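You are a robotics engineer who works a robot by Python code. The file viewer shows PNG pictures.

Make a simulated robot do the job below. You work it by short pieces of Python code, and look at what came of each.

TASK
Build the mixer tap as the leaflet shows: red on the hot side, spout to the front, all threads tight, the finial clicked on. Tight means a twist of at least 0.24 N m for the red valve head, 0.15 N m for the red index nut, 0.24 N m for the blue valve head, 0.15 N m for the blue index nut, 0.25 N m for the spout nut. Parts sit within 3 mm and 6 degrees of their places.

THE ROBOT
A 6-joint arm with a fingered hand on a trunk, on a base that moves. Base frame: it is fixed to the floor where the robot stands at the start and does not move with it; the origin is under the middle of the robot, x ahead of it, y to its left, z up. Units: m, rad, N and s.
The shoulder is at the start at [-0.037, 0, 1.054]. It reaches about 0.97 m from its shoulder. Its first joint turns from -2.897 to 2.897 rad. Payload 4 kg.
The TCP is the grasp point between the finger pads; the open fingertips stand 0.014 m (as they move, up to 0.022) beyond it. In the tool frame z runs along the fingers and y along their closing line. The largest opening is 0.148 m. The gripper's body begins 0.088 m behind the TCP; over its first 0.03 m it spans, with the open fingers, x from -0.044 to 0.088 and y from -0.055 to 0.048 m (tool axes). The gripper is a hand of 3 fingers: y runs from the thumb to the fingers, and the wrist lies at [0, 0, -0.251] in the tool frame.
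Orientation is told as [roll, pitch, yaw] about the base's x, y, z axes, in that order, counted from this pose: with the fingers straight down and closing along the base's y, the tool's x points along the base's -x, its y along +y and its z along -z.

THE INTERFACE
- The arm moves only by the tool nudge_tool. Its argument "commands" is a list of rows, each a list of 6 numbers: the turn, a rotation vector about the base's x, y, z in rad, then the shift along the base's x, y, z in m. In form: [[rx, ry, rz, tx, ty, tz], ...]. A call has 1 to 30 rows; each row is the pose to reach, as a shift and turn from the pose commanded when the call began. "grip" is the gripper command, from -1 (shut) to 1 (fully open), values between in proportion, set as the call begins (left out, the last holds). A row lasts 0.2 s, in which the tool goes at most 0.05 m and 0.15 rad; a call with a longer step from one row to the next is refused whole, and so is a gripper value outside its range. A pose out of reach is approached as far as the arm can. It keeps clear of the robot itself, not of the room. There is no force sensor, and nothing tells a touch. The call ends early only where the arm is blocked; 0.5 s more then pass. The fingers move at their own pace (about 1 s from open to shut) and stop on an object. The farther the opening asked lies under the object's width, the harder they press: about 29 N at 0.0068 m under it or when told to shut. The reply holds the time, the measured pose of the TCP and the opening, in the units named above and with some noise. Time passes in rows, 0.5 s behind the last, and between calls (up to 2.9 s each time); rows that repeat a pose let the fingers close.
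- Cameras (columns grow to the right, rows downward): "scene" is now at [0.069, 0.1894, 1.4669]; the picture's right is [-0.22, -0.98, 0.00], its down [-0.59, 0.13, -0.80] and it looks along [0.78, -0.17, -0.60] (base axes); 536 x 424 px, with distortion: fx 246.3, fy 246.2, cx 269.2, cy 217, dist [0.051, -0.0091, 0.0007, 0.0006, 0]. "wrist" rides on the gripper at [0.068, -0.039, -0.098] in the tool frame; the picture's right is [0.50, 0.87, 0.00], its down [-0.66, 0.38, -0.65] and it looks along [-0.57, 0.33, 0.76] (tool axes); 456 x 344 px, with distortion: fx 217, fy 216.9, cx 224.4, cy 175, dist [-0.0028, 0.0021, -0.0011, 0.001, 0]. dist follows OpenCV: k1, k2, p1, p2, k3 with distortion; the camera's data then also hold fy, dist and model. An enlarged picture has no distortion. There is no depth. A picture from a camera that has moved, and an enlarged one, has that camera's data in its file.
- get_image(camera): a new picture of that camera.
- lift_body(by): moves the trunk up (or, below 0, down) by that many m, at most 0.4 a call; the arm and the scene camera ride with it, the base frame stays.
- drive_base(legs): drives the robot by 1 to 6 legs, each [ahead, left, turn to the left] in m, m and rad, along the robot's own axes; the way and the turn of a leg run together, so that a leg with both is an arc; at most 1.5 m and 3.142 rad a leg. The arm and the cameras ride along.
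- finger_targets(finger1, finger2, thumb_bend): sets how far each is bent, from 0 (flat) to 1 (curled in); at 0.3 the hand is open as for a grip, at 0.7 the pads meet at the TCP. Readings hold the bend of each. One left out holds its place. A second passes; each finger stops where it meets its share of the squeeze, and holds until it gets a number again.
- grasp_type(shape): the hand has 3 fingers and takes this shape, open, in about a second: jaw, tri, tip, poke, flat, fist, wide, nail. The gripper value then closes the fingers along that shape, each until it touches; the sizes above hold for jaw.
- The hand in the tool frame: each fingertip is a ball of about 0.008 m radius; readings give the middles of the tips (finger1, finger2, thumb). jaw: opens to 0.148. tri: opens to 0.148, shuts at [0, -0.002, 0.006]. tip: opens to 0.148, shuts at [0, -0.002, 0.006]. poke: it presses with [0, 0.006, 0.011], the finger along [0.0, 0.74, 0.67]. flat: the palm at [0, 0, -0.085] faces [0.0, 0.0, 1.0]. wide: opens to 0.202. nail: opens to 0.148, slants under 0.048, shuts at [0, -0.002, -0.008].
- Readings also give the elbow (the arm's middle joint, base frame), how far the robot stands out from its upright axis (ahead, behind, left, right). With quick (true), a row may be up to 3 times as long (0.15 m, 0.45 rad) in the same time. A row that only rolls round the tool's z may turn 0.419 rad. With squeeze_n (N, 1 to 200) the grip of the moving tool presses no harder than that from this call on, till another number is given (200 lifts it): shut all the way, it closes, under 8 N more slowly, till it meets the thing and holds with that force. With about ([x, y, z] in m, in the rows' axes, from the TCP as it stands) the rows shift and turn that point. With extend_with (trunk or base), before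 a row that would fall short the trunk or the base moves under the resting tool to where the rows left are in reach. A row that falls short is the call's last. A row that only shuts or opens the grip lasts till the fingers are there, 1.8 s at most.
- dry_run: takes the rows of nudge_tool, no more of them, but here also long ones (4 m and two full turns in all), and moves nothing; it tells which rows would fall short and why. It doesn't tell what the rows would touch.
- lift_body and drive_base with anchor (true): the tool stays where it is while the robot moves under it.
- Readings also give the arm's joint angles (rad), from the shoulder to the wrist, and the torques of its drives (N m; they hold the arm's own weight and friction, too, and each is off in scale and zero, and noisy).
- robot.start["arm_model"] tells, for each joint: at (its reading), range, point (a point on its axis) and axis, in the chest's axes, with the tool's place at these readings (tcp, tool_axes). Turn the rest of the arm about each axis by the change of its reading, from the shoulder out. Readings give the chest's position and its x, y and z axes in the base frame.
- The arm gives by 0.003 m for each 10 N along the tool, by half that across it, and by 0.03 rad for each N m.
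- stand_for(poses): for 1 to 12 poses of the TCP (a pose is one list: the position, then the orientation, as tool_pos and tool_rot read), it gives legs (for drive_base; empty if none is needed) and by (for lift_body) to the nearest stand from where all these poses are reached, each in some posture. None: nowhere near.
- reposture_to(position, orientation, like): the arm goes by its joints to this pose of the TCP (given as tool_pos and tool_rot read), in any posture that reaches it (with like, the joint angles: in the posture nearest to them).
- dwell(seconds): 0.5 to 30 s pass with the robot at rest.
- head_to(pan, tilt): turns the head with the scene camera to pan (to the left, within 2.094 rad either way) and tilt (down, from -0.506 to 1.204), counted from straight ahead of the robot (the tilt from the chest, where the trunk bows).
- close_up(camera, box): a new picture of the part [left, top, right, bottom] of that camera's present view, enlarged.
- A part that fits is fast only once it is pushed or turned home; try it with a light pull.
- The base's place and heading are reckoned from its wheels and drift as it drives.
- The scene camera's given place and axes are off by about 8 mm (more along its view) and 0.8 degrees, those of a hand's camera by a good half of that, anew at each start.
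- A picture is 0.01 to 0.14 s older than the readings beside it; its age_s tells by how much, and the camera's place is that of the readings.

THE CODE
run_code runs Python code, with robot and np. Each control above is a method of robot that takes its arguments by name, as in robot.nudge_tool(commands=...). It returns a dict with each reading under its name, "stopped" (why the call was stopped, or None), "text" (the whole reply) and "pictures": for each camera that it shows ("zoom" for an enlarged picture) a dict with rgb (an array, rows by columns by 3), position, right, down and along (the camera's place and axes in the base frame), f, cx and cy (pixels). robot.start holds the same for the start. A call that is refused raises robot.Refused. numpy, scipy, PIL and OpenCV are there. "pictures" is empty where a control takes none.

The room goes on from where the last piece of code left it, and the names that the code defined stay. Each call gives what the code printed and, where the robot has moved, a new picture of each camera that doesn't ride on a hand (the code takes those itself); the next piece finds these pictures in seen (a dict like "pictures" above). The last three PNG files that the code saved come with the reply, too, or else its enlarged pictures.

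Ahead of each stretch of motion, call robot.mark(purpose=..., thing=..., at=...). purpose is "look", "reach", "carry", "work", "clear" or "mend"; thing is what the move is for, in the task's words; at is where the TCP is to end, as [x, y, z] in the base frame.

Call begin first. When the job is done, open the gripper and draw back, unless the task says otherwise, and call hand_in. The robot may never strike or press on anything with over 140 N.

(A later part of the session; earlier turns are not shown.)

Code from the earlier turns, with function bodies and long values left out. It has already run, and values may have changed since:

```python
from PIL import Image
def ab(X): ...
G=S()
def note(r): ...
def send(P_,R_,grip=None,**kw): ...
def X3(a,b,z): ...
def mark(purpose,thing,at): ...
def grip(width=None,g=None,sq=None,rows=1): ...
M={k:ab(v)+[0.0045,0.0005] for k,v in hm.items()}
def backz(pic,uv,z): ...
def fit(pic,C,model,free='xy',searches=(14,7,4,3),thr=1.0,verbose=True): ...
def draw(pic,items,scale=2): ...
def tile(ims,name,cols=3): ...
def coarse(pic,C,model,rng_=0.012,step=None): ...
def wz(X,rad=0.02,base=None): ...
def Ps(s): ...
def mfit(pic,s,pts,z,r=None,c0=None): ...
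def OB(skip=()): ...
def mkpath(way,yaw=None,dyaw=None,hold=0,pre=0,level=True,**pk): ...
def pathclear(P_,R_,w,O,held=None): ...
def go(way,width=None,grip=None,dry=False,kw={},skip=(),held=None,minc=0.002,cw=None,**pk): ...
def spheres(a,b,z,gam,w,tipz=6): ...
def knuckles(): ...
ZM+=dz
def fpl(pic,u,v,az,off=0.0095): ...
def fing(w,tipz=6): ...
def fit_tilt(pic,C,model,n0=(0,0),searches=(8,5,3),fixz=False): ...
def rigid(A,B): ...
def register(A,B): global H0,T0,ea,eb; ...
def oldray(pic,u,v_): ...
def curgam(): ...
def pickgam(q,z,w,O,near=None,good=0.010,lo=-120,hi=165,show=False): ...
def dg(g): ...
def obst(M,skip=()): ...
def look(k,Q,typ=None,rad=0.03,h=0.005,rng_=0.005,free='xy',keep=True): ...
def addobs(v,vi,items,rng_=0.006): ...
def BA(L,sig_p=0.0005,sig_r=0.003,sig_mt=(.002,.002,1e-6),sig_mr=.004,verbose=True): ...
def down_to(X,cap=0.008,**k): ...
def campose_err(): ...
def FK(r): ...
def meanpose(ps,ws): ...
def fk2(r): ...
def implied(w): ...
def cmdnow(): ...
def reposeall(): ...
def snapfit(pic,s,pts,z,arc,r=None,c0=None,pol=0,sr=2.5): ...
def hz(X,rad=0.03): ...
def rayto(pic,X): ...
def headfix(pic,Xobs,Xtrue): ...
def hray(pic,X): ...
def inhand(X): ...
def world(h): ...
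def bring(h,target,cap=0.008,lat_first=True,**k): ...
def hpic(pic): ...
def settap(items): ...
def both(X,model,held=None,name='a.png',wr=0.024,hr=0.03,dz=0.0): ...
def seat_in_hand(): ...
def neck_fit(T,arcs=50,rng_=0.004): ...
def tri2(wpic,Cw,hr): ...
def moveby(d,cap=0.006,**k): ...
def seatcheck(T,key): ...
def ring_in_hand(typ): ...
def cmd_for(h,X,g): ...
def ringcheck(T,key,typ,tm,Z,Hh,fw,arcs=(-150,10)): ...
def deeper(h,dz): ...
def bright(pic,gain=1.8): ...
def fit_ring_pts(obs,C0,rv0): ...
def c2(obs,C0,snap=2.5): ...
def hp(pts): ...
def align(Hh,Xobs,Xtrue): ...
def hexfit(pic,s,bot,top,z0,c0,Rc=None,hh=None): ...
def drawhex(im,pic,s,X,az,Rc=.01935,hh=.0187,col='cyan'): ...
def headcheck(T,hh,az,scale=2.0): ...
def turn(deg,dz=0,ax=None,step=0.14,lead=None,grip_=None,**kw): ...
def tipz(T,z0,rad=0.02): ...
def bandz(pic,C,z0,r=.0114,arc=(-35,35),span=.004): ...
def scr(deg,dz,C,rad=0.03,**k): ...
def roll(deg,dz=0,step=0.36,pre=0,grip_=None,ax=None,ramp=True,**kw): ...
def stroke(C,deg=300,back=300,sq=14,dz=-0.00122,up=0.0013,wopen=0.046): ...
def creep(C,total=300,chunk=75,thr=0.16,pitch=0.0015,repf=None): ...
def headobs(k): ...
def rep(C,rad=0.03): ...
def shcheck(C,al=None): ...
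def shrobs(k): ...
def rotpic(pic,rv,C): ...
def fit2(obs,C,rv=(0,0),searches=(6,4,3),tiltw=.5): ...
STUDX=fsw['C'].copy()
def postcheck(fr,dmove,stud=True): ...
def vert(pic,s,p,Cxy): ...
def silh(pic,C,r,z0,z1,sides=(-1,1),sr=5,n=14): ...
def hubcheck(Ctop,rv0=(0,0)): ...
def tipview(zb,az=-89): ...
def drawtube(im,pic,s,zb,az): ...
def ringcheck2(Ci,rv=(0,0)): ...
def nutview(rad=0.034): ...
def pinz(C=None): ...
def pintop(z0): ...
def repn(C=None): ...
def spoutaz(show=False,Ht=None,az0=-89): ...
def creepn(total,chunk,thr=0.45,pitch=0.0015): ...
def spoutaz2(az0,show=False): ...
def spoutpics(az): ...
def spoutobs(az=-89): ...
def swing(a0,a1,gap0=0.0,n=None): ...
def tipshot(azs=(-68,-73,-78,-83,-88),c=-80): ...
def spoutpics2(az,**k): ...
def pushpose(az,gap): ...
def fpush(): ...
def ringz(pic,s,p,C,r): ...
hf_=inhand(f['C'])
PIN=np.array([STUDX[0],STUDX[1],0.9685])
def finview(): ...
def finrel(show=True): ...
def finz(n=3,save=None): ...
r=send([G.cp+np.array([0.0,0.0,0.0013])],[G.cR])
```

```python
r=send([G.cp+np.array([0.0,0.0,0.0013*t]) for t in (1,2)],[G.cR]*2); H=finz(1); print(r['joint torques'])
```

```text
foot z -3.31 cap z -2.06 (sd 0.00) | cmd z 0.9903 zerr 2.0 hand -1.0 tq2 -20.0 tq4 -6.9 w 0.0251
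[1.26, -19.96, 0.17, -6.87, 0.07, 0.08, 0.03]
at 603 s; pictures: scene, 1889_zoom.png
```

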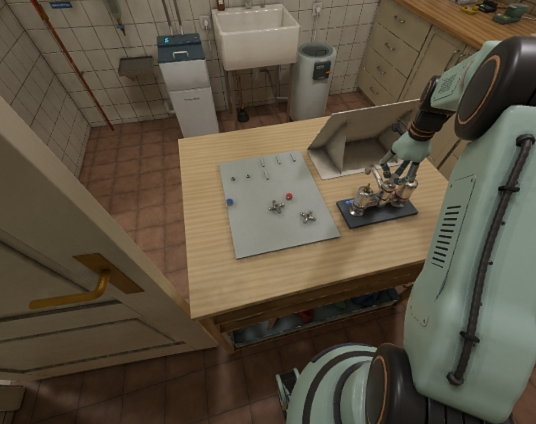

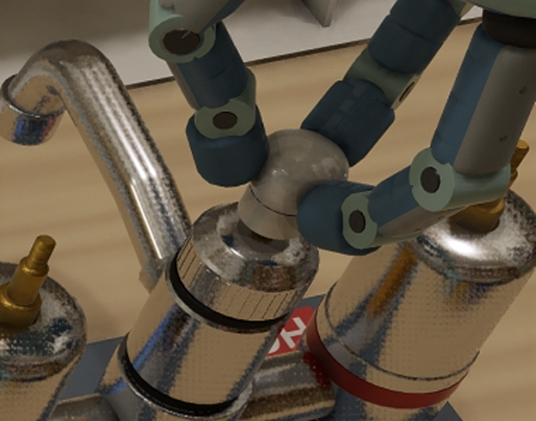

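```python
mark('mend','finial',cmd_for(hf_,[*PIN[:2],0.959],-90))
p0=G.cp.copy()
r=send([p0+[0,0,dz] for dz in (0.003,0.007,0.010,0.011,0.010,0.007,0.004,0.001,-0.002,-0.004)],[G.cR]*10)
H=finz(1); Tt=finrel()
```

```text
foot z -7.07 cap z -5.99 (sd 0.00) | cmd z 0.9863 zerr 2.8 hand -4.2 tq2 -19.6 tq4 -6.0 w 0.0242
foot-pin [ 0.0665  0.3977 -7.1446] err 0.0  hand says [-1.0936  0.2871 -4.194 ] tq [1.04, -19.59, 0.27, -5.99, 0.01, -0.02, -0.01] w 0.0242 off [1.7735 0.2909 2.8075]
at 606 s; pictures: scene, a.png
```

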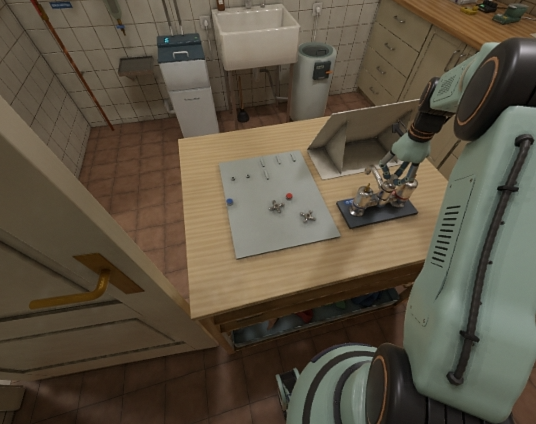

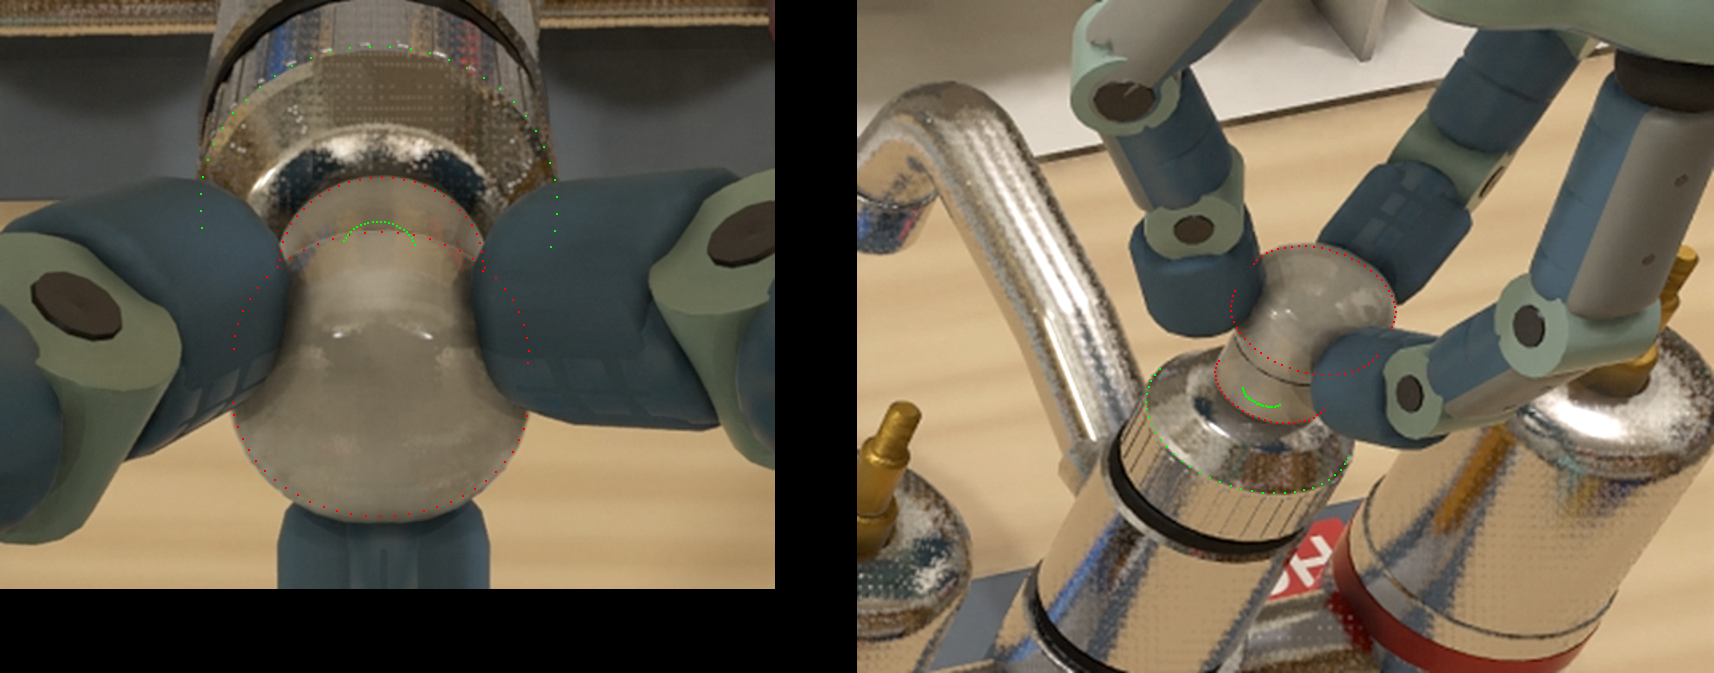

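```python
mark('work','finial',cmd_for(hf_,[*PIN[:2],0.960],-90))
p0=G.cp.copy()
r=send([np.r_[p0[:2],z] for z in (0.984,0.981,0.978)],[G.cR]*3); H=finz(1)
r=send([np.r_[p0[:2],z] for z in (0.981,0.984,0.986,0.9872)],[G.cR]*4); H=finz(1); print(r['joint torques'])
```

```text
foot z -8.59 cap z -7.43 (sd 0.00) | cmd z 0.9780 zerr 8.4 hand -6.8 tq2 -11.1 tq4 -1.6 w 0.0242
foot z -8.54 cap z -7.48 (sd 0.00) | cmd z 0.9872 zerr 0.6 hand -5.5 tq2 -22.2 tq4 -8.4 w 0.0241
[1.98, -22.17, -0.01, -8.39, -0.25, -0.61, -0.03]
at 608 s; pictures: scene, 1903_zoom.png, 1907_zoom.png
```

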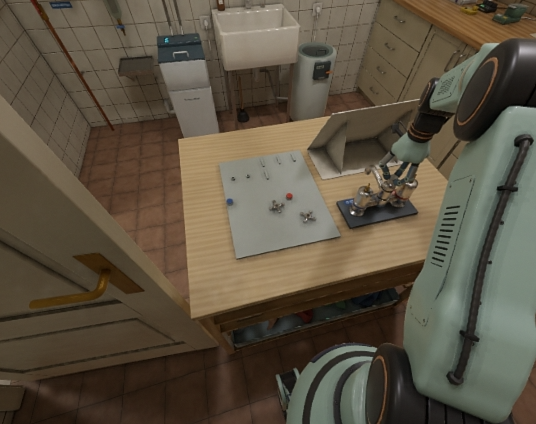

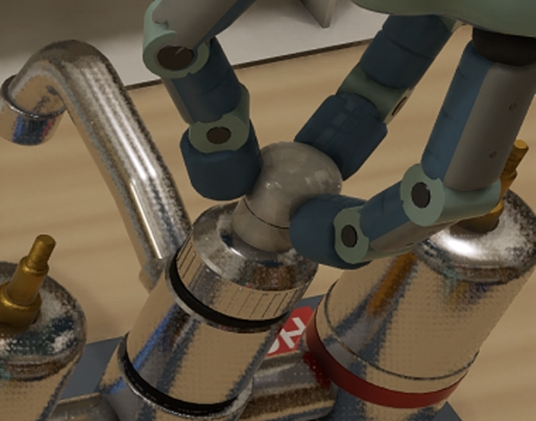

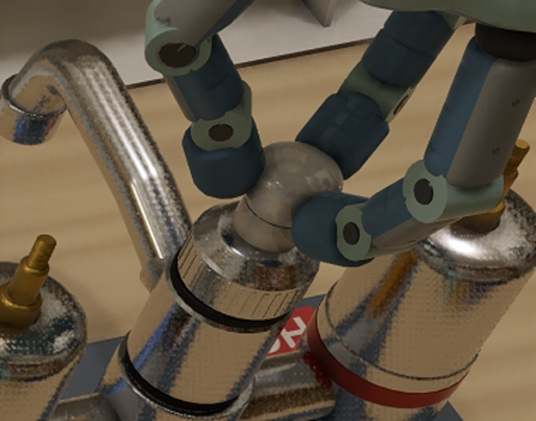

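```python
L=G.log; print(len(L),type(L[-1]), list(L[-1].keys()) if isinstance(L[-1],dict) else L[-1])
rows=[]
for r_ in L:
    if isinstance(r_,dict) and r_.get('shape')=='jaw' and 'fingertips' in r_:
        for i in range(3):
            t=np.array(r_['fingertips'][i]); rows.append((i,r_['bend'][i],np.hypot(t[0],t[1])*1e3,t[2]*1e3))
rows=np.array(rows)
for b in np.unique(rows[:,1]):
    m=rows[rows[:,1]==b]; print(b,len(m),'rho %.1f z %.1f (%.1f)'%(np.median(m[:,2]),np.median(m[:,3]),m[:,3].std()))
```

```text
300 <class 'dict'> ['stopped', 'clock', 'tool_pos', 'tool_rot', 'width', 'shape', 'bend', 'fingertips', 'joint angles', 'joint torques', 'elbow', "joints allow a turn about the tool's z of", 'trunk travel left (down, up)', 'robot x, y, heading', 'stands out', 'chest position', 'chest axes', 'head pan, tilt']
0.3 3 rho 81.8 z 5.6 (0.1)
0.31 9 rho 79.7 z 6.4 (0.6)
0.32 2 rho 80.9 z 6.3 (0.1)
0.33 1 rho 79.9 z 7.2 (0.0)
0.48 1 rho 48.0 z 6.0 (0.0)
0.5 6 rho 45.8 z 6.0 (0.4)
0.51 1 rho 42.0 z 6.0 (0.0)
0.52 1 rho 41.1 z 6.5 (0.0)
0.53 16 rho 39.3 z 5.9 (0.6)
0.54 11 rho 38.1 z 6.0 (0.4)
0.55 5 rho 35.3 z 6.0 (0.3)
0.56 59 rho 33.4 z 6.0 (0.6)
0.57 77 rho 31.5 z 5.8 (0.5)
0.58 34 rho 31.0 z 6.0 (0.5)
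0.59 20 rho 28.4 z 5.2 (0.9)
0.6 21 rho 27.1 z 6.0 (0.7)
0.61 82 rho 23.9 z 5.7 (0.7)
0.62 163 rho 22.6 z 5.6 (0.7)
0.63 60 rho 21.2 z 5.2 (0.8)
0.64 10 rho 18.4 z 4.7 (0.5)
0.65 17 rho 17.6 z 5.6 (0.7)
0.66 56 rho 16.4 z 4.7 (1.0)
0.67 11 rho 13.9 z 5.1 (0.8)
0.68 18 rho 11.8 z 5.8 (0.8)
0.69 13 rho 8.9 z 6.4 (0.4)
0.7 5 rho 7.7 z 5.6 (0.8)
at 608 s; pictures: none, as the robot has not moved
```

```python
mark('clear','finial',[*STUDX[:2],1.02])
r=robot.finger_targets(finger1=0.59,finger2=0.59,thumb_bend=0.46); note(r); print(r['text'])
H=finz(1)
G.extra+=[('finial_on',*ab(PIN),0.0138,0.9845),('finial_on',*ab(PIN),0.011,0.988)]; M.pop('finial',None)
Image.fromarray(bright(H,1.4)['rgb']).resize((1072,842),Image.BICUBIC).save('a.png')
```

```text
clock: 608.7
tool_pos: [0.9842, 0.0064, 0.9872]
tool_rot: [0.001, -0.002, -0.018]
width: 0.0561
shape: fingers
bend: [0.59, 0.59, 0.46]
fingertips: [[0.0253, 0.014, 0.0061], [-0.0251, 0.0149, 0.0062], [-0.0002, -0.0521, 0.0053]]
joint angles: [0.583, 0.716, 0.0, 1.358, 0.058, 0.995, 1.48]
joint torques: [1.33, -20.3, 0.43, -6.39, 0.06, 0.0, 0.0]
elbow: [1.2953, -0.0214, 1.3938]
trunk travel left (down, up): [-0.306, 0.011]
robot x, y, heading: [1.574, -0.0392, -2.633]
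stands out: [0.603, 0.26, 0.349, 0.392]
chest position: [1.6115, -0.0204, 1.162]
chest axes: [[-0.872, -0.4814, -0.0883], [0.4833, -0.8755, 0.0], [-0.0773, -0.0427, 0.9961]]
head pan, tilt: [-0.25, 0.949]
foot z -8.55 cap z -6.41 (sd 0.00) | cmd z 0.9872 zerr 0.7 hand -5.4 tq2 -20.3 tq4 -6.4 w 0.0561
at 609 s; pictures: scene, a.png
```

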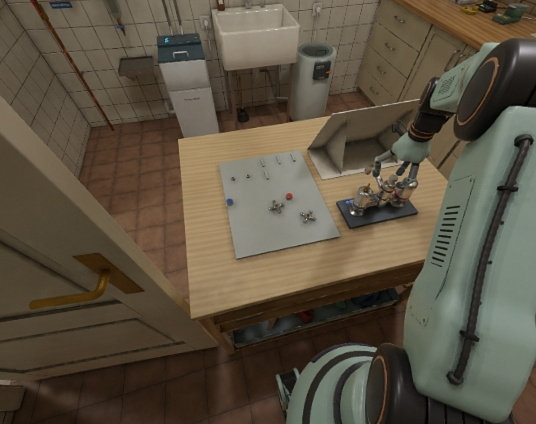

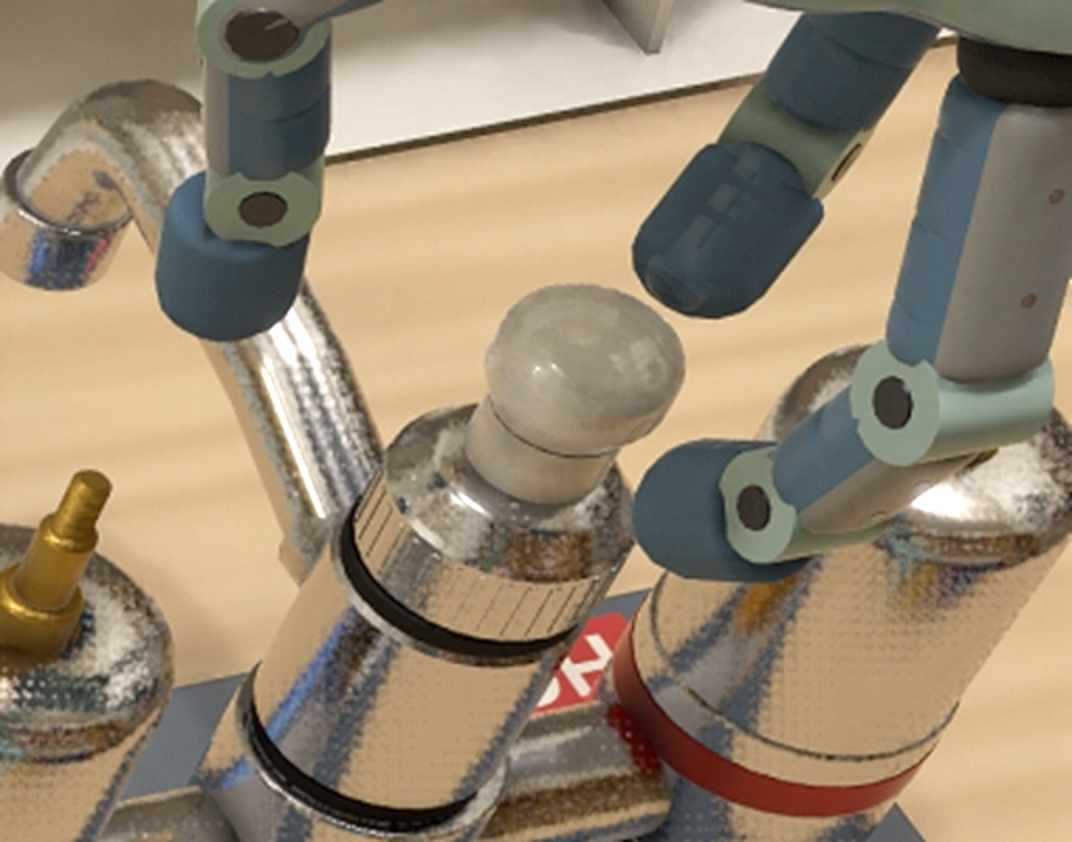

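```python
def U(az): return np.array([np.cos(np.radians(az)),np.sin(np.radians(az))])
qB=np.array([0.607,0.594]); M['crossB']=qB; gB=-104
oB=qB-0.006*U(gB+60)
T=X3(*oB,ZM+0.05)
mark('reach','cross handle',X3(*oB,ZM+0.0145))
r=go([([G.cp[0],G.cp[1],1.02],0.02),(X3(0.53,0.60,1.02),0.045),(X3(*oB,0.95),0.04),(T,0.03)],dyaw=dg(gB),yaw_seg=[1,2],cw=0.089,blend=0.02)
CROSSM=[[0.0105,0.013,(-180,180),0],[0.0047,0.0125,(-180,180),0]]
Cb=X3(*qB,ZM)
w=wz(Cb+[0,0,.008],0.04)
draw(bright(w,1.3),[(Cb,CROSSM)],3).save('a.png'); print(cmdnow()[0]-G.cp, G.last['fingertips'])
```

```text
rows 12 clear 20.1 mm ('finial_on', 2) 
[ 0.0022  0.0014 -0.0003] [[0.0253, 0.014, 0.0061], [-0.025, 0.0141, 0.0057], [-0.0002, -0.0521, 0.0053]]
at 611 s; pictures: scene, a.png
```

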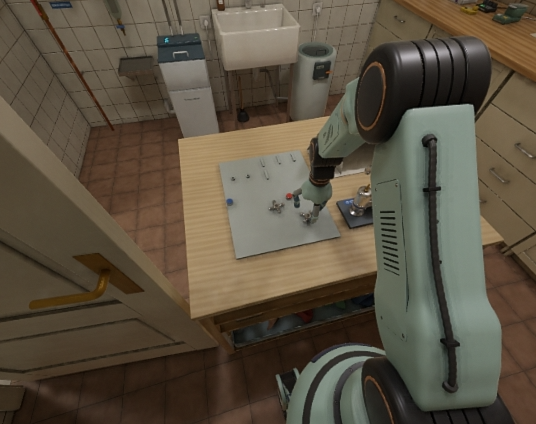

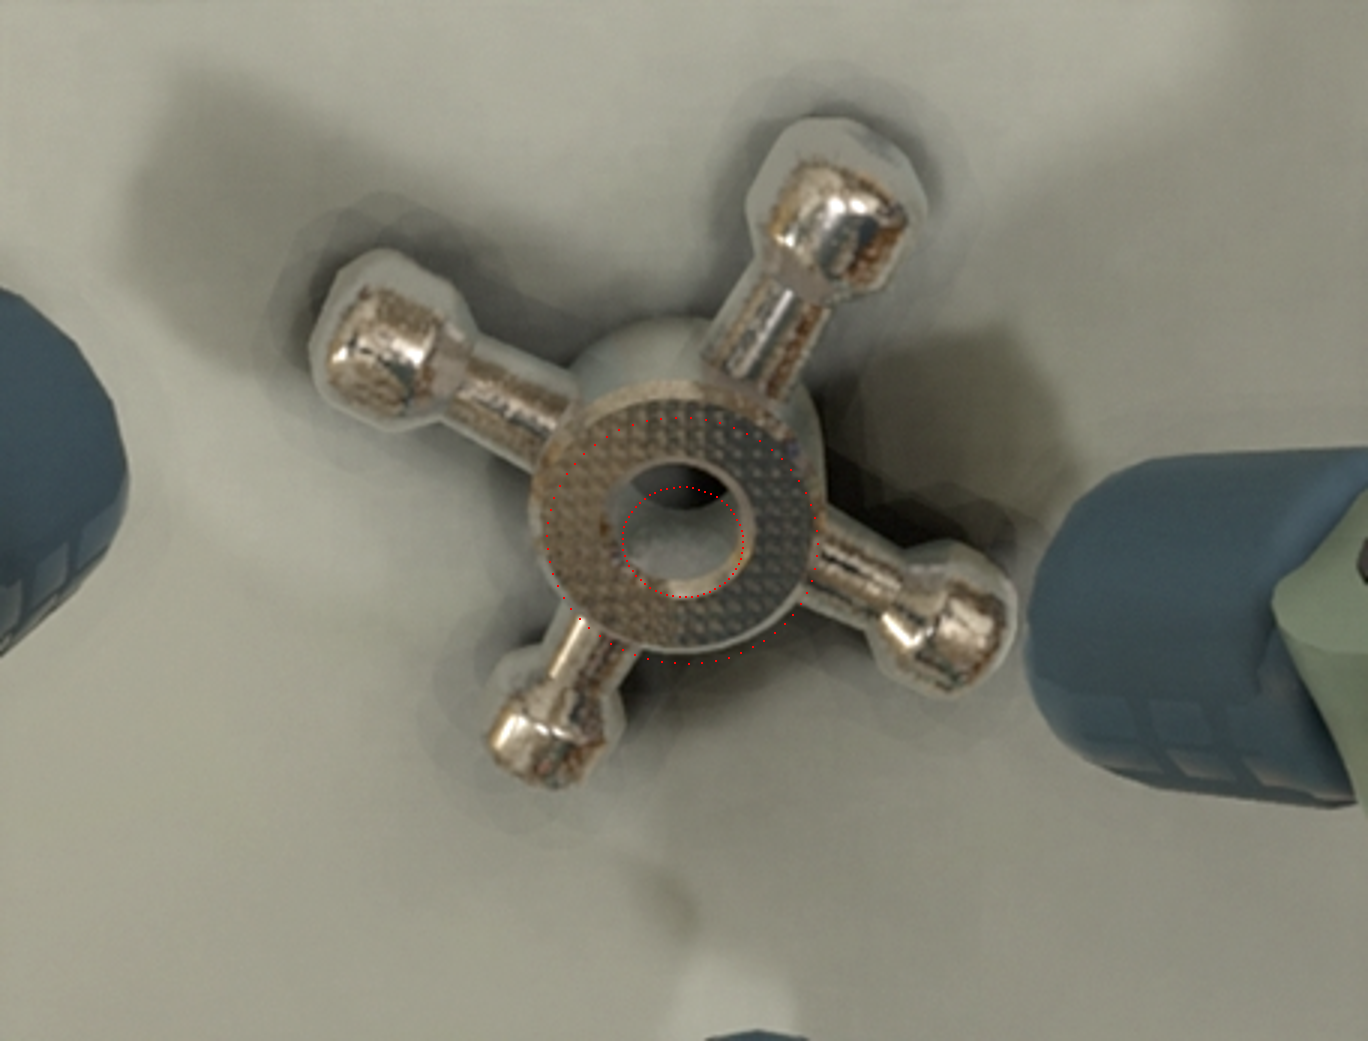

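```python
top=[(543,520),(560,455),(610,414),(680,398),(750,412),(800,455),(816,520),(800,590),(750,636),(680,650),(610,634),(562,590)]
hole=[(607,525),(625,480),(680,458),(735,478),(756,525),(735,578),(680,599),(627,576)]
bot=[(570,366),(610,330),(670,316),(705,319)]
for h in (0.012,0.013,0.014):
    a=mfit(w,3,top,ZM+h,c0=Cb); b=mfit(w,3,hole,ZM+h,c0=Cb); print(h,ab(a[0]),a[1]*1e3,ab(b[0]),b[1]*1e3)
c=mfit(w,3,bot+[(812,400),(824,450)],ZM+0.0003,c0=Cb); print('bottom',ab(c[0]),c[1]*1e3,c[2]*1e3)
ends=[(390,340),(836,210),(942,618),(556,715)]
Q=np.array([ab(x) for x in backz(w,np.array([Ps(3)(*p) for p in ends]),ZM+0.0065)]); cc=Q.mean(0); print(cc,[(round(np.degrees(np.arctan2(*(q-cc)[::-1])),1),round(np.linalg.norm(q-cc)*1e3,1)) for q in Q])
tipsx=[(316,320),(868,130),(1015,640),(530,782)]
Q2=np.array([ab(x) for x in backz(w,np.array([Ps(3)(*p) for p in tipsx]),ZM+0.0065)]); print([round(np.linalg.norm(q-cc)*1e3,1) for q in Q2])
```

```text
0.012 [0.607  0.5931] 10.80470908716089 [0.6069 0.5931] 5.915670630544948
0.013 [0.6068 0.5926] 10.72666164543363 [0.6067 0.5926] 5.872938983629337
0.014 [0.6066 0.5921] 10.648614201083031 [0.6066 0.5921] 5.830207318226907
bottom [0.607  0.5924] 11.632823675371217 0.15966711063700179
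[0.6068 0.5921] [(np.float64(-42.4), np.float64(24.8)), (np.float64(-132.5), np.float64(24.5)), (np.float64(137.1), np.float64(24.5)), (np.float64(48.1), np.float64(24.3))]
[np.float64(30.2), np.float64(30.3), np.float64(31.0), np.float64(31.7)]
at 611 s; pictures: none, as the robot has not moved
```

```python
qB=np.array([0.6068,0.5924]); M['crossB']=qB; azB=-42.4; gB=azB-60; Cb=X3(*qB,ZM)
oB=qB-0.006*U(azB); off=cmdnow()[0]-G.cp
Tg=X3(*oB,ZM+0.015)-0.6*off*np.array([1,1,0])
mark('reach','cross handle',Tg)
r=go([(Tg+[0,0,.016],0.015),(Tg,0.008)],dyaw=dg(gB),cw=0.089,skip=('crossB',),yaw_seg=[0])
print('actual-target',(cmdnow()[0]-X3(*oB,ZM+0.015))*1e3, r['joint torques'])
CROSSM=[[0.0107,0.013,(-180,180),0],[0.00587,0.013,(-180,180),0],[0.0116,0.0,(-25,25),0]]
w=wz(Cb+[0,0,.008],0.05); H=hpic(hz(Cb+[0,0,.008],0.03))
tile([draw(bright(w,1.3),[(Cb,CROSSM)],1.9),draw(bright(H,1.2),[(Cb,CROSSM)],1.55)],'a.png',2)
```

```text
rows 4 clear 22.9 mm ('crossA', 3) 
actual-target [ 1.2208 -0.7646 -0.5446] [0.66, -19.1, 0.01, -4.26, 0.09, 0.05, -0.02]
at 613 s; pictures: scene, a.png
```

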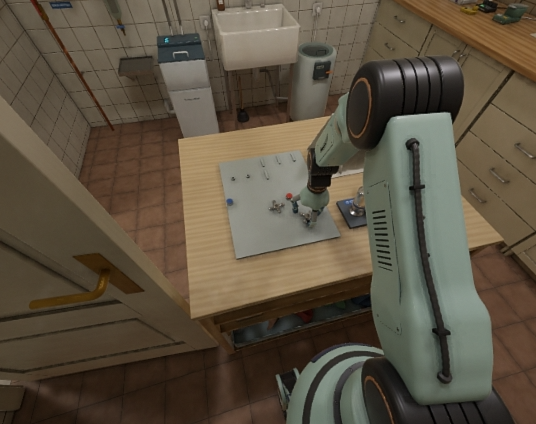

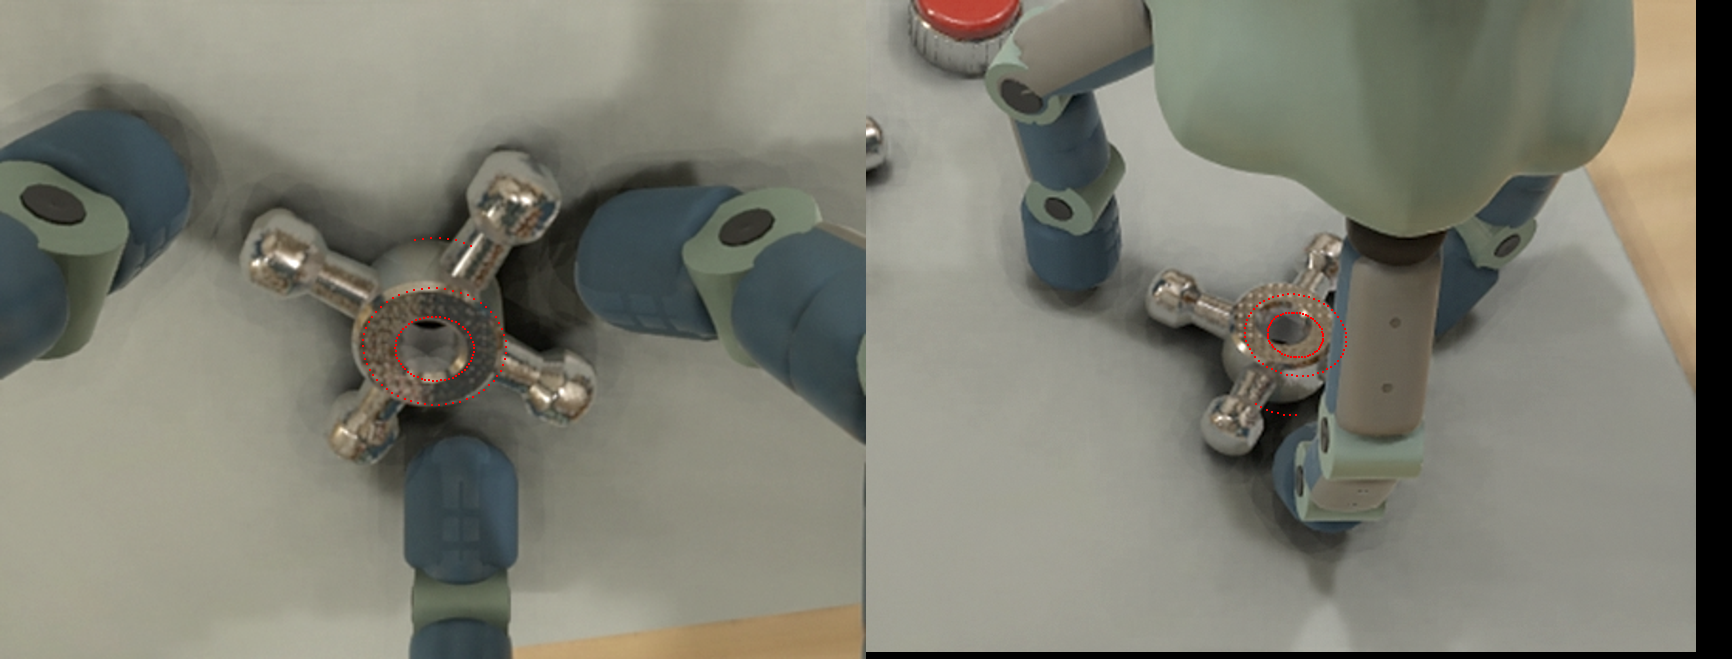

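```python
r=robot.finger_targets(finger1=0.68,finger2=0.68,thumb_bend=0.525); note(r); print(r['bend'],r['fingertips'],r['width'],r['joint torques'])
w=wz(Cb+[0,0,.008],0.045); H=hpic(hz(Cb+[0,0,.008],0.03))
c=coarse(w,Cb,CROSSM[:2],rng_=0.006); print(c)
f=fit(w,c if not isinstance(c,(dict,tuple)) else (c['C'] if isinstance(c,dict) else c[0]),CROSSM[:2],'xy',searches=(5,3,3),verbose=False); print(ab(f['C']),f['n'],f['rms'])
tile([draw(bright(w,1.3),[(f['C'],CROSSM)],1.9),draw(bright(H,1.2),[(f['C'],CROSSM)],1.55)],'a.png',2)
```

```text
[0.72, 0.62, 0.53] [[0.0041, 0.0013, 0.0035], [-0.018, 0.0105, 0.008], [0.0, -0.0405, 0.0067]] 0.0268 [0.6, -17.09, -0.06, -5.0, 0.06, -0.71, -0.03]
[ 1.0906 -0.2312  0.8296]
[0.6096 0.5852] [48, 61] 0.6619921270229681
at 614 s; pictures: scene, a.png
```

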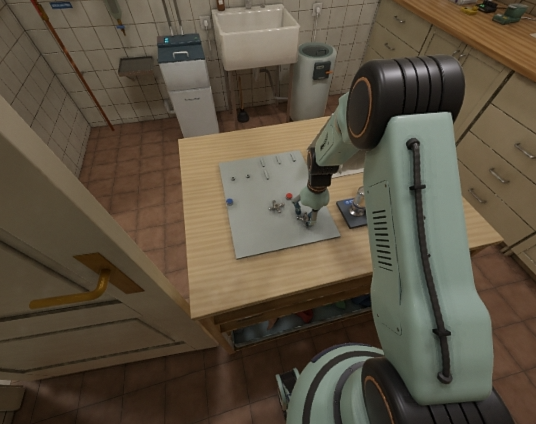

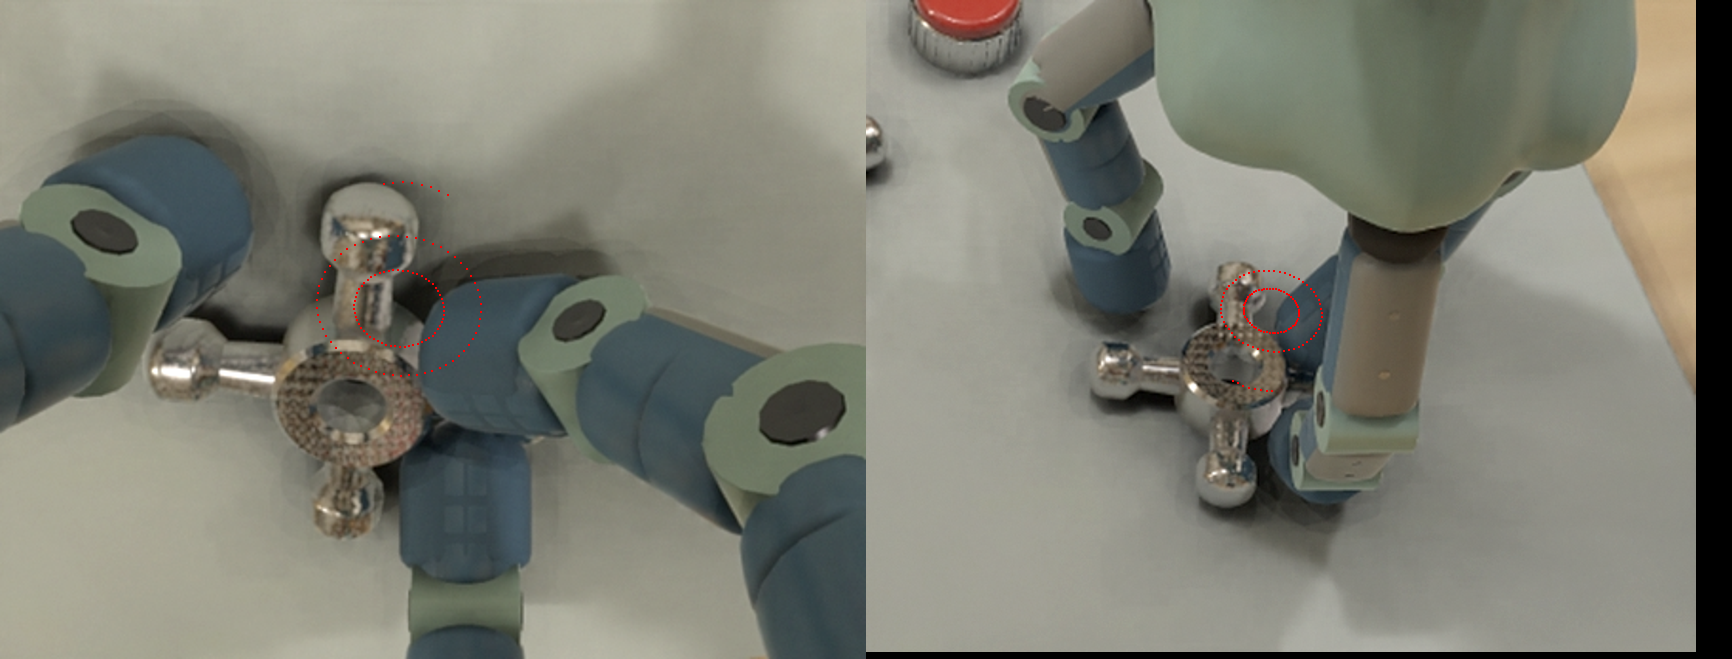

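```python
X=backz(w,np.array([Ps(1.9)(350,403)]),ZM+0.013)[0]; Cb=np.r_[X[:2],ZM]
w=wz(Cb+[0,0,.008],0.036)
f=fit(w,Cb,CROSSM[:2],'xy',searches=(8,5,3),verbose=False); Cb=f['C']; print(ab(Cb),f['n'],f['rms'],'inhand',inhand(Cb)*1e3)
draw(bright(w,1.3),[(Cb,CROSSM)],3).save('a.png')
H=hpic(hz(Cb+[0,0,.008],0.02)); draw(bright(H,1.3),[(Cb,CROSSM)],2).save('b.png')
```

```text
[0.6208 0.6004] [96, 89] 0.6552991524845326 inhand [-13.8749 -11.0883  17.1666]
at 614 s; pictures: a.png, b.png
```

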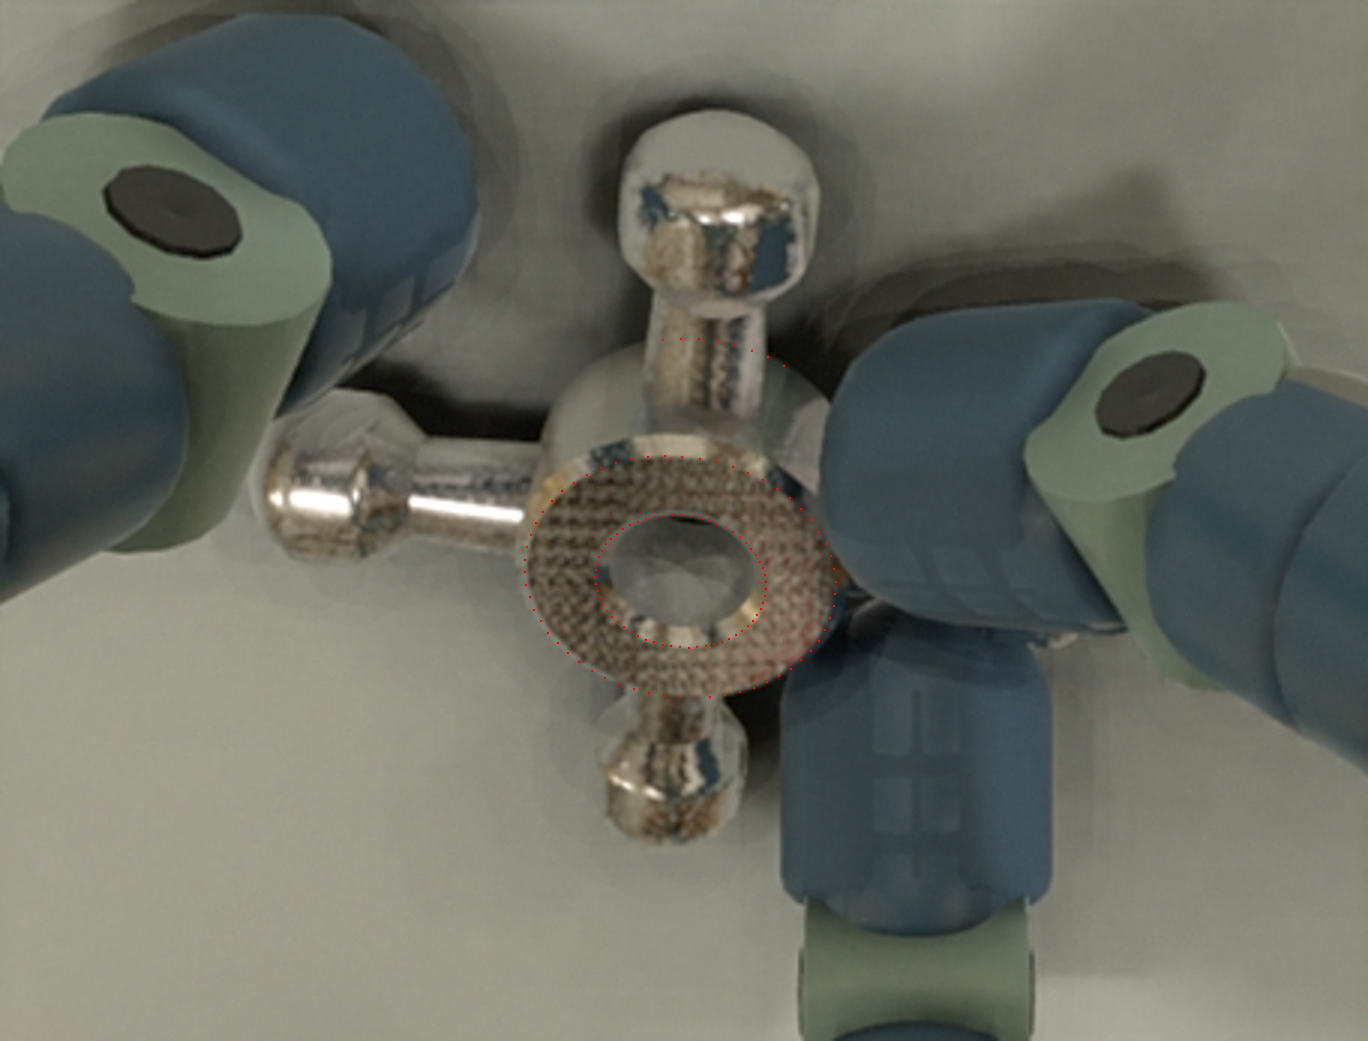

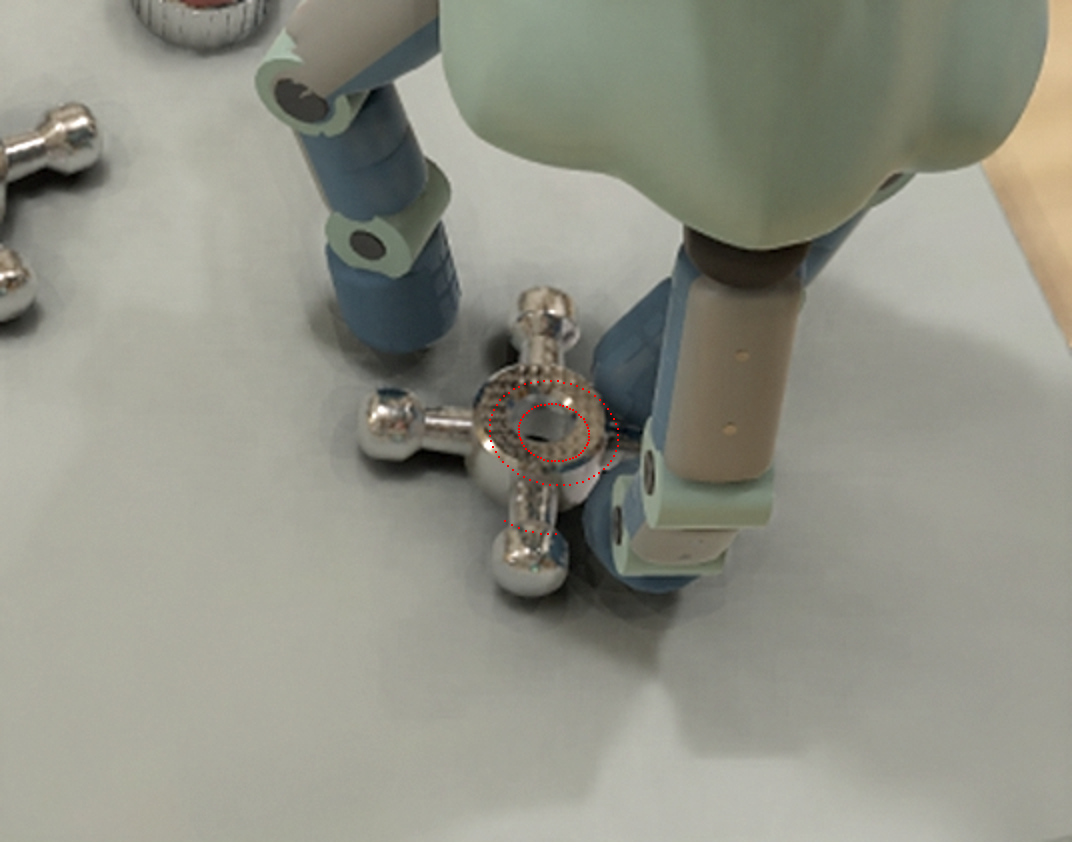

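```python
ends=[(718,208),(335,475),(672,765)]
Q=np.array([ab(x) for x in backz(w,np.array([Ps(3)(*p) for p in ends]),ZM+0.0065)]); cc=ab(Cb); azs=[np.degrees(np.arctan2(*(q-cc)[::-1])) for q in Q]; print(azs,[np.linalg.norm(q-cc) for q in Q])
azB=np.degrees(np.arctan2(*(Q[0]-Q[2])[::-1])); print(azB)
qB=cc; M['crossB']=qB; gB=azB-45+60; oB=qB+0.0115*U(gB-60); print(gB,oB)
mark('mend','cross handle',X3(*oB,ZM+0.0145))
r=go([(G.cp+[0,0,.018],0.008),(X3(*oB,ZM+0.036),0.008)],dyaw=dg(gB),yaw_seg=[1],width=0.064,skip=('crossB',),pre=1,blend=0.005,kw=dict(squeeze_n=14))
print(r['bend'],r['shape'],r['fingertips'])
w=wz(Cb+[0,0,.008],0.04)
f=fit(w,Cb,CROSSM[:2],'xy',searches=(14,8,5,3),verbose=False); print(ab(f['C']),f['n'],f['rms'])
draw(bright(w,1.3),[(f['C'],CROSSM)],3).save('a.png')
```

```text
[np.float64(-110.86294939665322), np.float64(-22.78617485167059), np.float64(69.90944017603994)] [np.float64(0.025501195419943362), np.float64(0.02495100952525938), np.float64(0.02403848403986084)]
-110.4881575919691
-95.4881575919691 [0.6103 0.5956]
rows 6 clear 29.6 mm ('crossA', 0) 
[0.52, 0.53, 0.53] jaw [[0.0352, 0.0199, 0.006], [-0.0343, 0.0202, 0.0058], [-0.0001, -0.0407, 0.0059]]
[0.6203 0.6002] [87, 91] 0.6034427776652901
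at 616 s; pictures: scene, a.png
```

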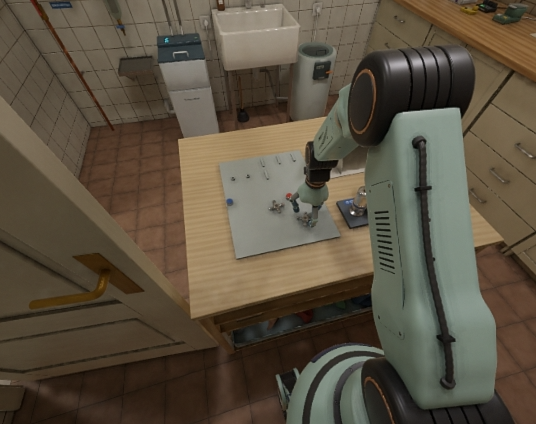

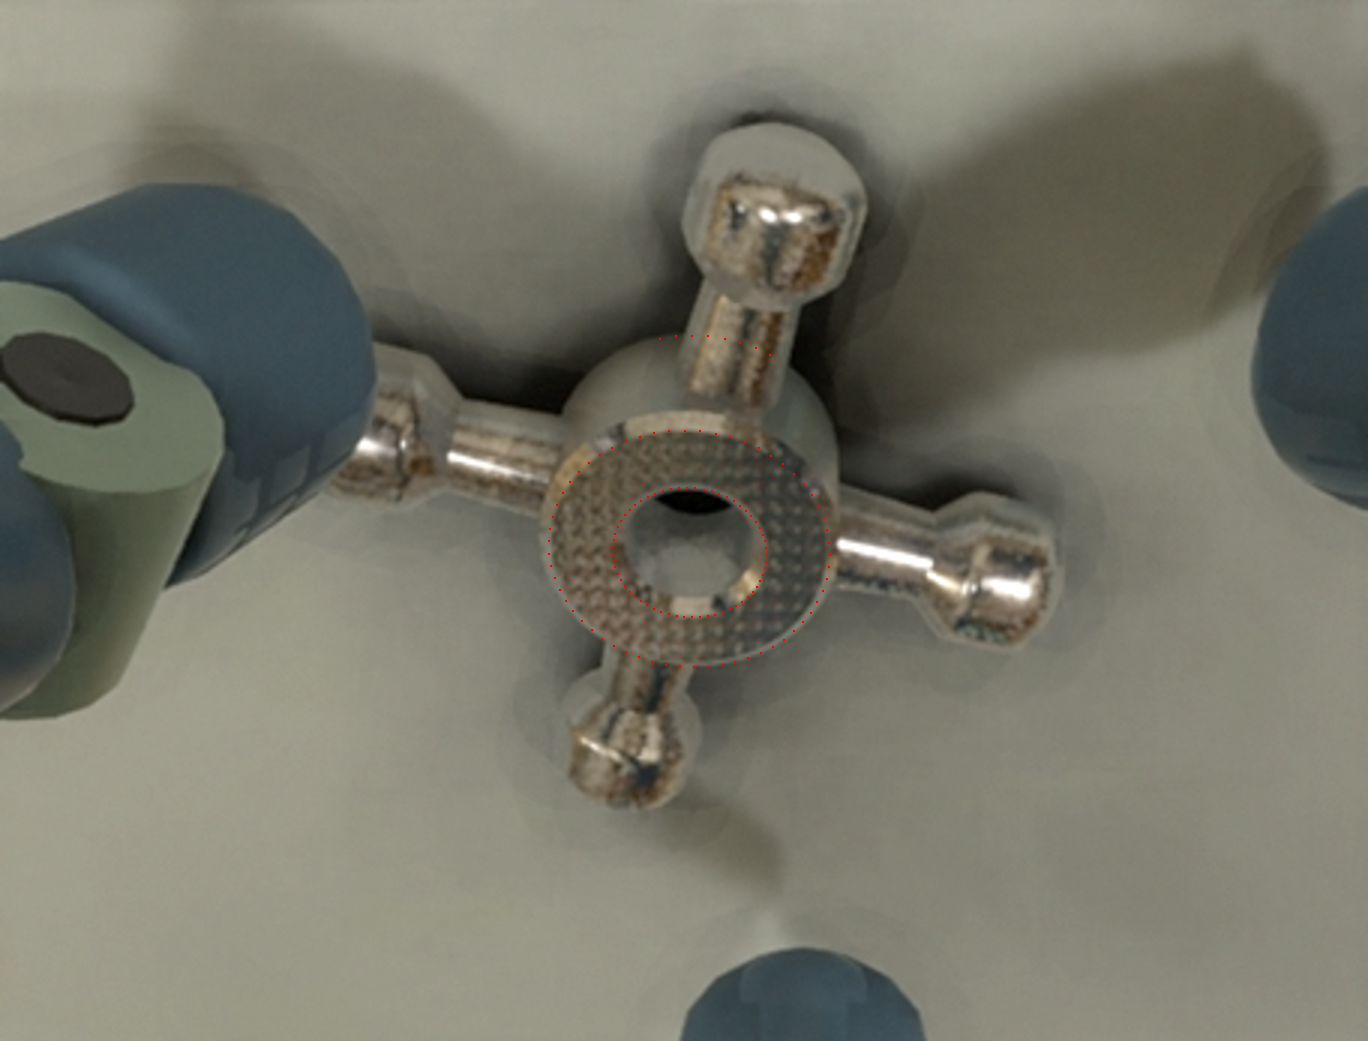

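```python
def armaz(w,ends,C,s=3):
    Q=np.array([ab(x) for x in backz(w,np.array([Ps(s)(*p) for p in ends]),C[2]+0.0065)]); cc=ab(C)
    az=np.array([np.degrees(np.arctan2(*(q-cc)[::-1])) for q in Q]); m=np.degrees(np.angle(np.exp(4j*np.radians(az)).mean()))/4
    print(az.round(1),'mean mod 90: %.1f'%m,[round(np.linalg.norm(q-cc)*1e3,1) for q in Q]); return m
Cb=f['C']; qB=ab(Cb); M['crossB']=qB
m=armaz(w,[(774,215),(990,568),(632,740)],Cb)
azB=m-90; gB=azB-45+60; oB=qB+0.012*U(gB-60); print(gB)
def crossclear(o,g,rho,q,az):
    out=[]
    for d in (-60,60,180):
        p=(o+rho*U(g+d)-q)*1e3; c=[np.linalg.norm(p)-11.6-8]
        for k in range(4):
            u=U(az+90*k); t=p@u; l=abs(p[0]*u[1]-p[1]*u[0])
            c.append(np.hypot(t-np.clip(t,0,25),l)-3.4-8); c.append(np.hypot(t-np.clip(t,23,26),l)-5.7-8)
        out.append(round(min(c),1))
    return out
for rho in (0.024,0.025,0.026,0.028): print(rho,crossclear(oB,gB,rho,qB,azB))
off=cmdnow()[0]-G.cp; print(off)
Tg=X3(*oB,ZM+0.0147)-0.6*off*np.array([1,1,0])
r=go([(Tg+[0,0,.015],0.004),(Tg,0.006)],dyaw=dg(gB),width=0.035,skip=('crossB',),yaw_seg=[0],blend=0.003)
print('actual-target',(cmdnow()[0]-X3(*oB,ZM+0.0147))*1e3, r['joint torques'],r['fingertips'])
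w=wz(Cb+[0,0,.008],0.045); H=hpic(hz(Cb+[0,0,.008],0.025))
tile([draw(bright(w,1.3),[(Cb,CROSSM)],1.9),draw(bright(H,1.2),[(Cb,CROSSM)],1.55)],'a.png',2)
```

```text
[-110.5  161.5   69.8] mean mod 90: -19.7 [np.float64(25.1), np.float64(24.3), np.float64(24.2)]
-94.7170317145139
0.024 [np.float64(11.8), np.float64(1.2), np.float64(1.2)]
0.025 [np.float64(12.5), np.float64(2.1), np.float64(2.1)]
0.026 [np.float64(13.2), np.float64(2.8), np.float64(2.8)]
0.028 [np.float64(14.7), np.float64(2.6), np.float64(2.6)]
[0.0012 0.0001 0.0009]
rows 5 clear 32.8 mm ('crossA', 4) 
actual-target [0.9045 0.3599 1.156 ] [0.57, -19.31, 0.09, -4.38, 0.02, -0.07, -0.03] [[0.0209, 0.0125, 0.0057], [-0.0228, 0.013, 0.0053], [0.0002, -0.0251, 0.0057]]
at 617 s; pictures: scene, a.png
```

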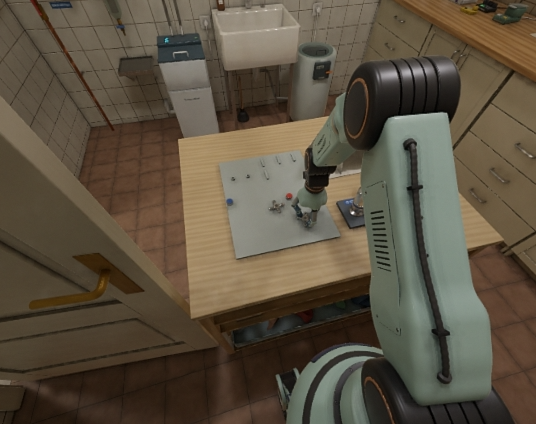

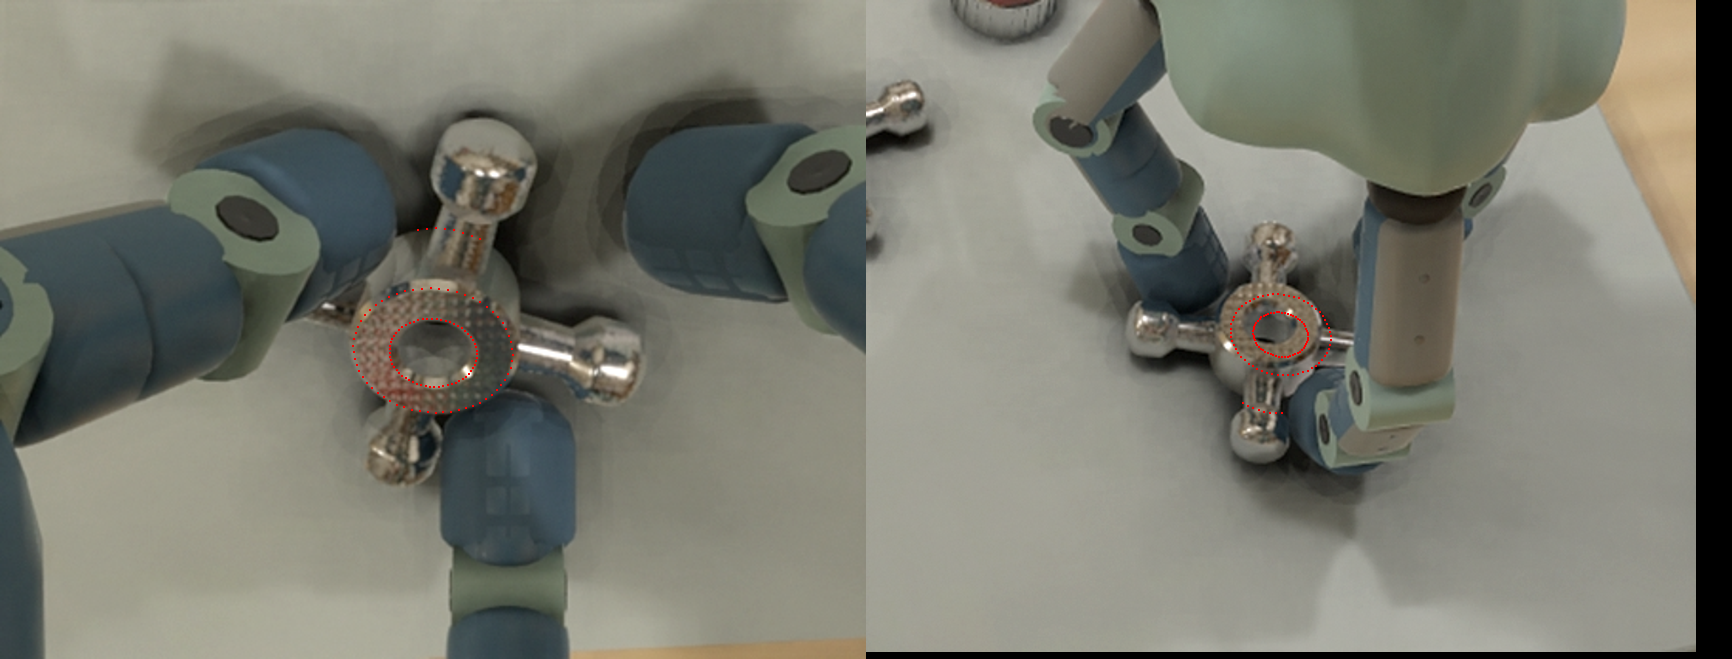

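```python
r=send([G.cp-[0,0,0.001]],[G.cR]); 
r=grip(g=-1,sq=12); print(r['bend'],r['fingertips'],r['width'],r['joint torques'])
w=wz(Cb+[0,0,.008],0.04); H=hpic(hz(Cb+[0,0,.008],0.025))
f=fit(w,Cb,CROSSM[:2],'xy',searches=(20,12,6,3),verbose=False); print(ab(f['C']),f['n'],f['rms'],'inhand',inhand(f['C'])*1e3)
tile([draw(bright(w,1.3),[(f['C'],CROSSM)],1.9),draw(bright(H,1.2),[(f['C'],CROSSM)],1.55)],'a.png',2)
```

```text
[0.65, 0.63, 0.63] [[0.0166, 0.0087, 0.0062], [-0.0182, 0.0109, 0.007], [0.0002, -0.0212, 0.0056]] 0.0229 [0.67, -17.97, 0.3, -4.85, -0.08, -0.13, -0.07]
[0.6189 0.601 ] [85, 104] 0.5889263401977848 inhand [-8.9414 -4.6743 16.0541]
at 618 s; pictures: scene, a.png
```

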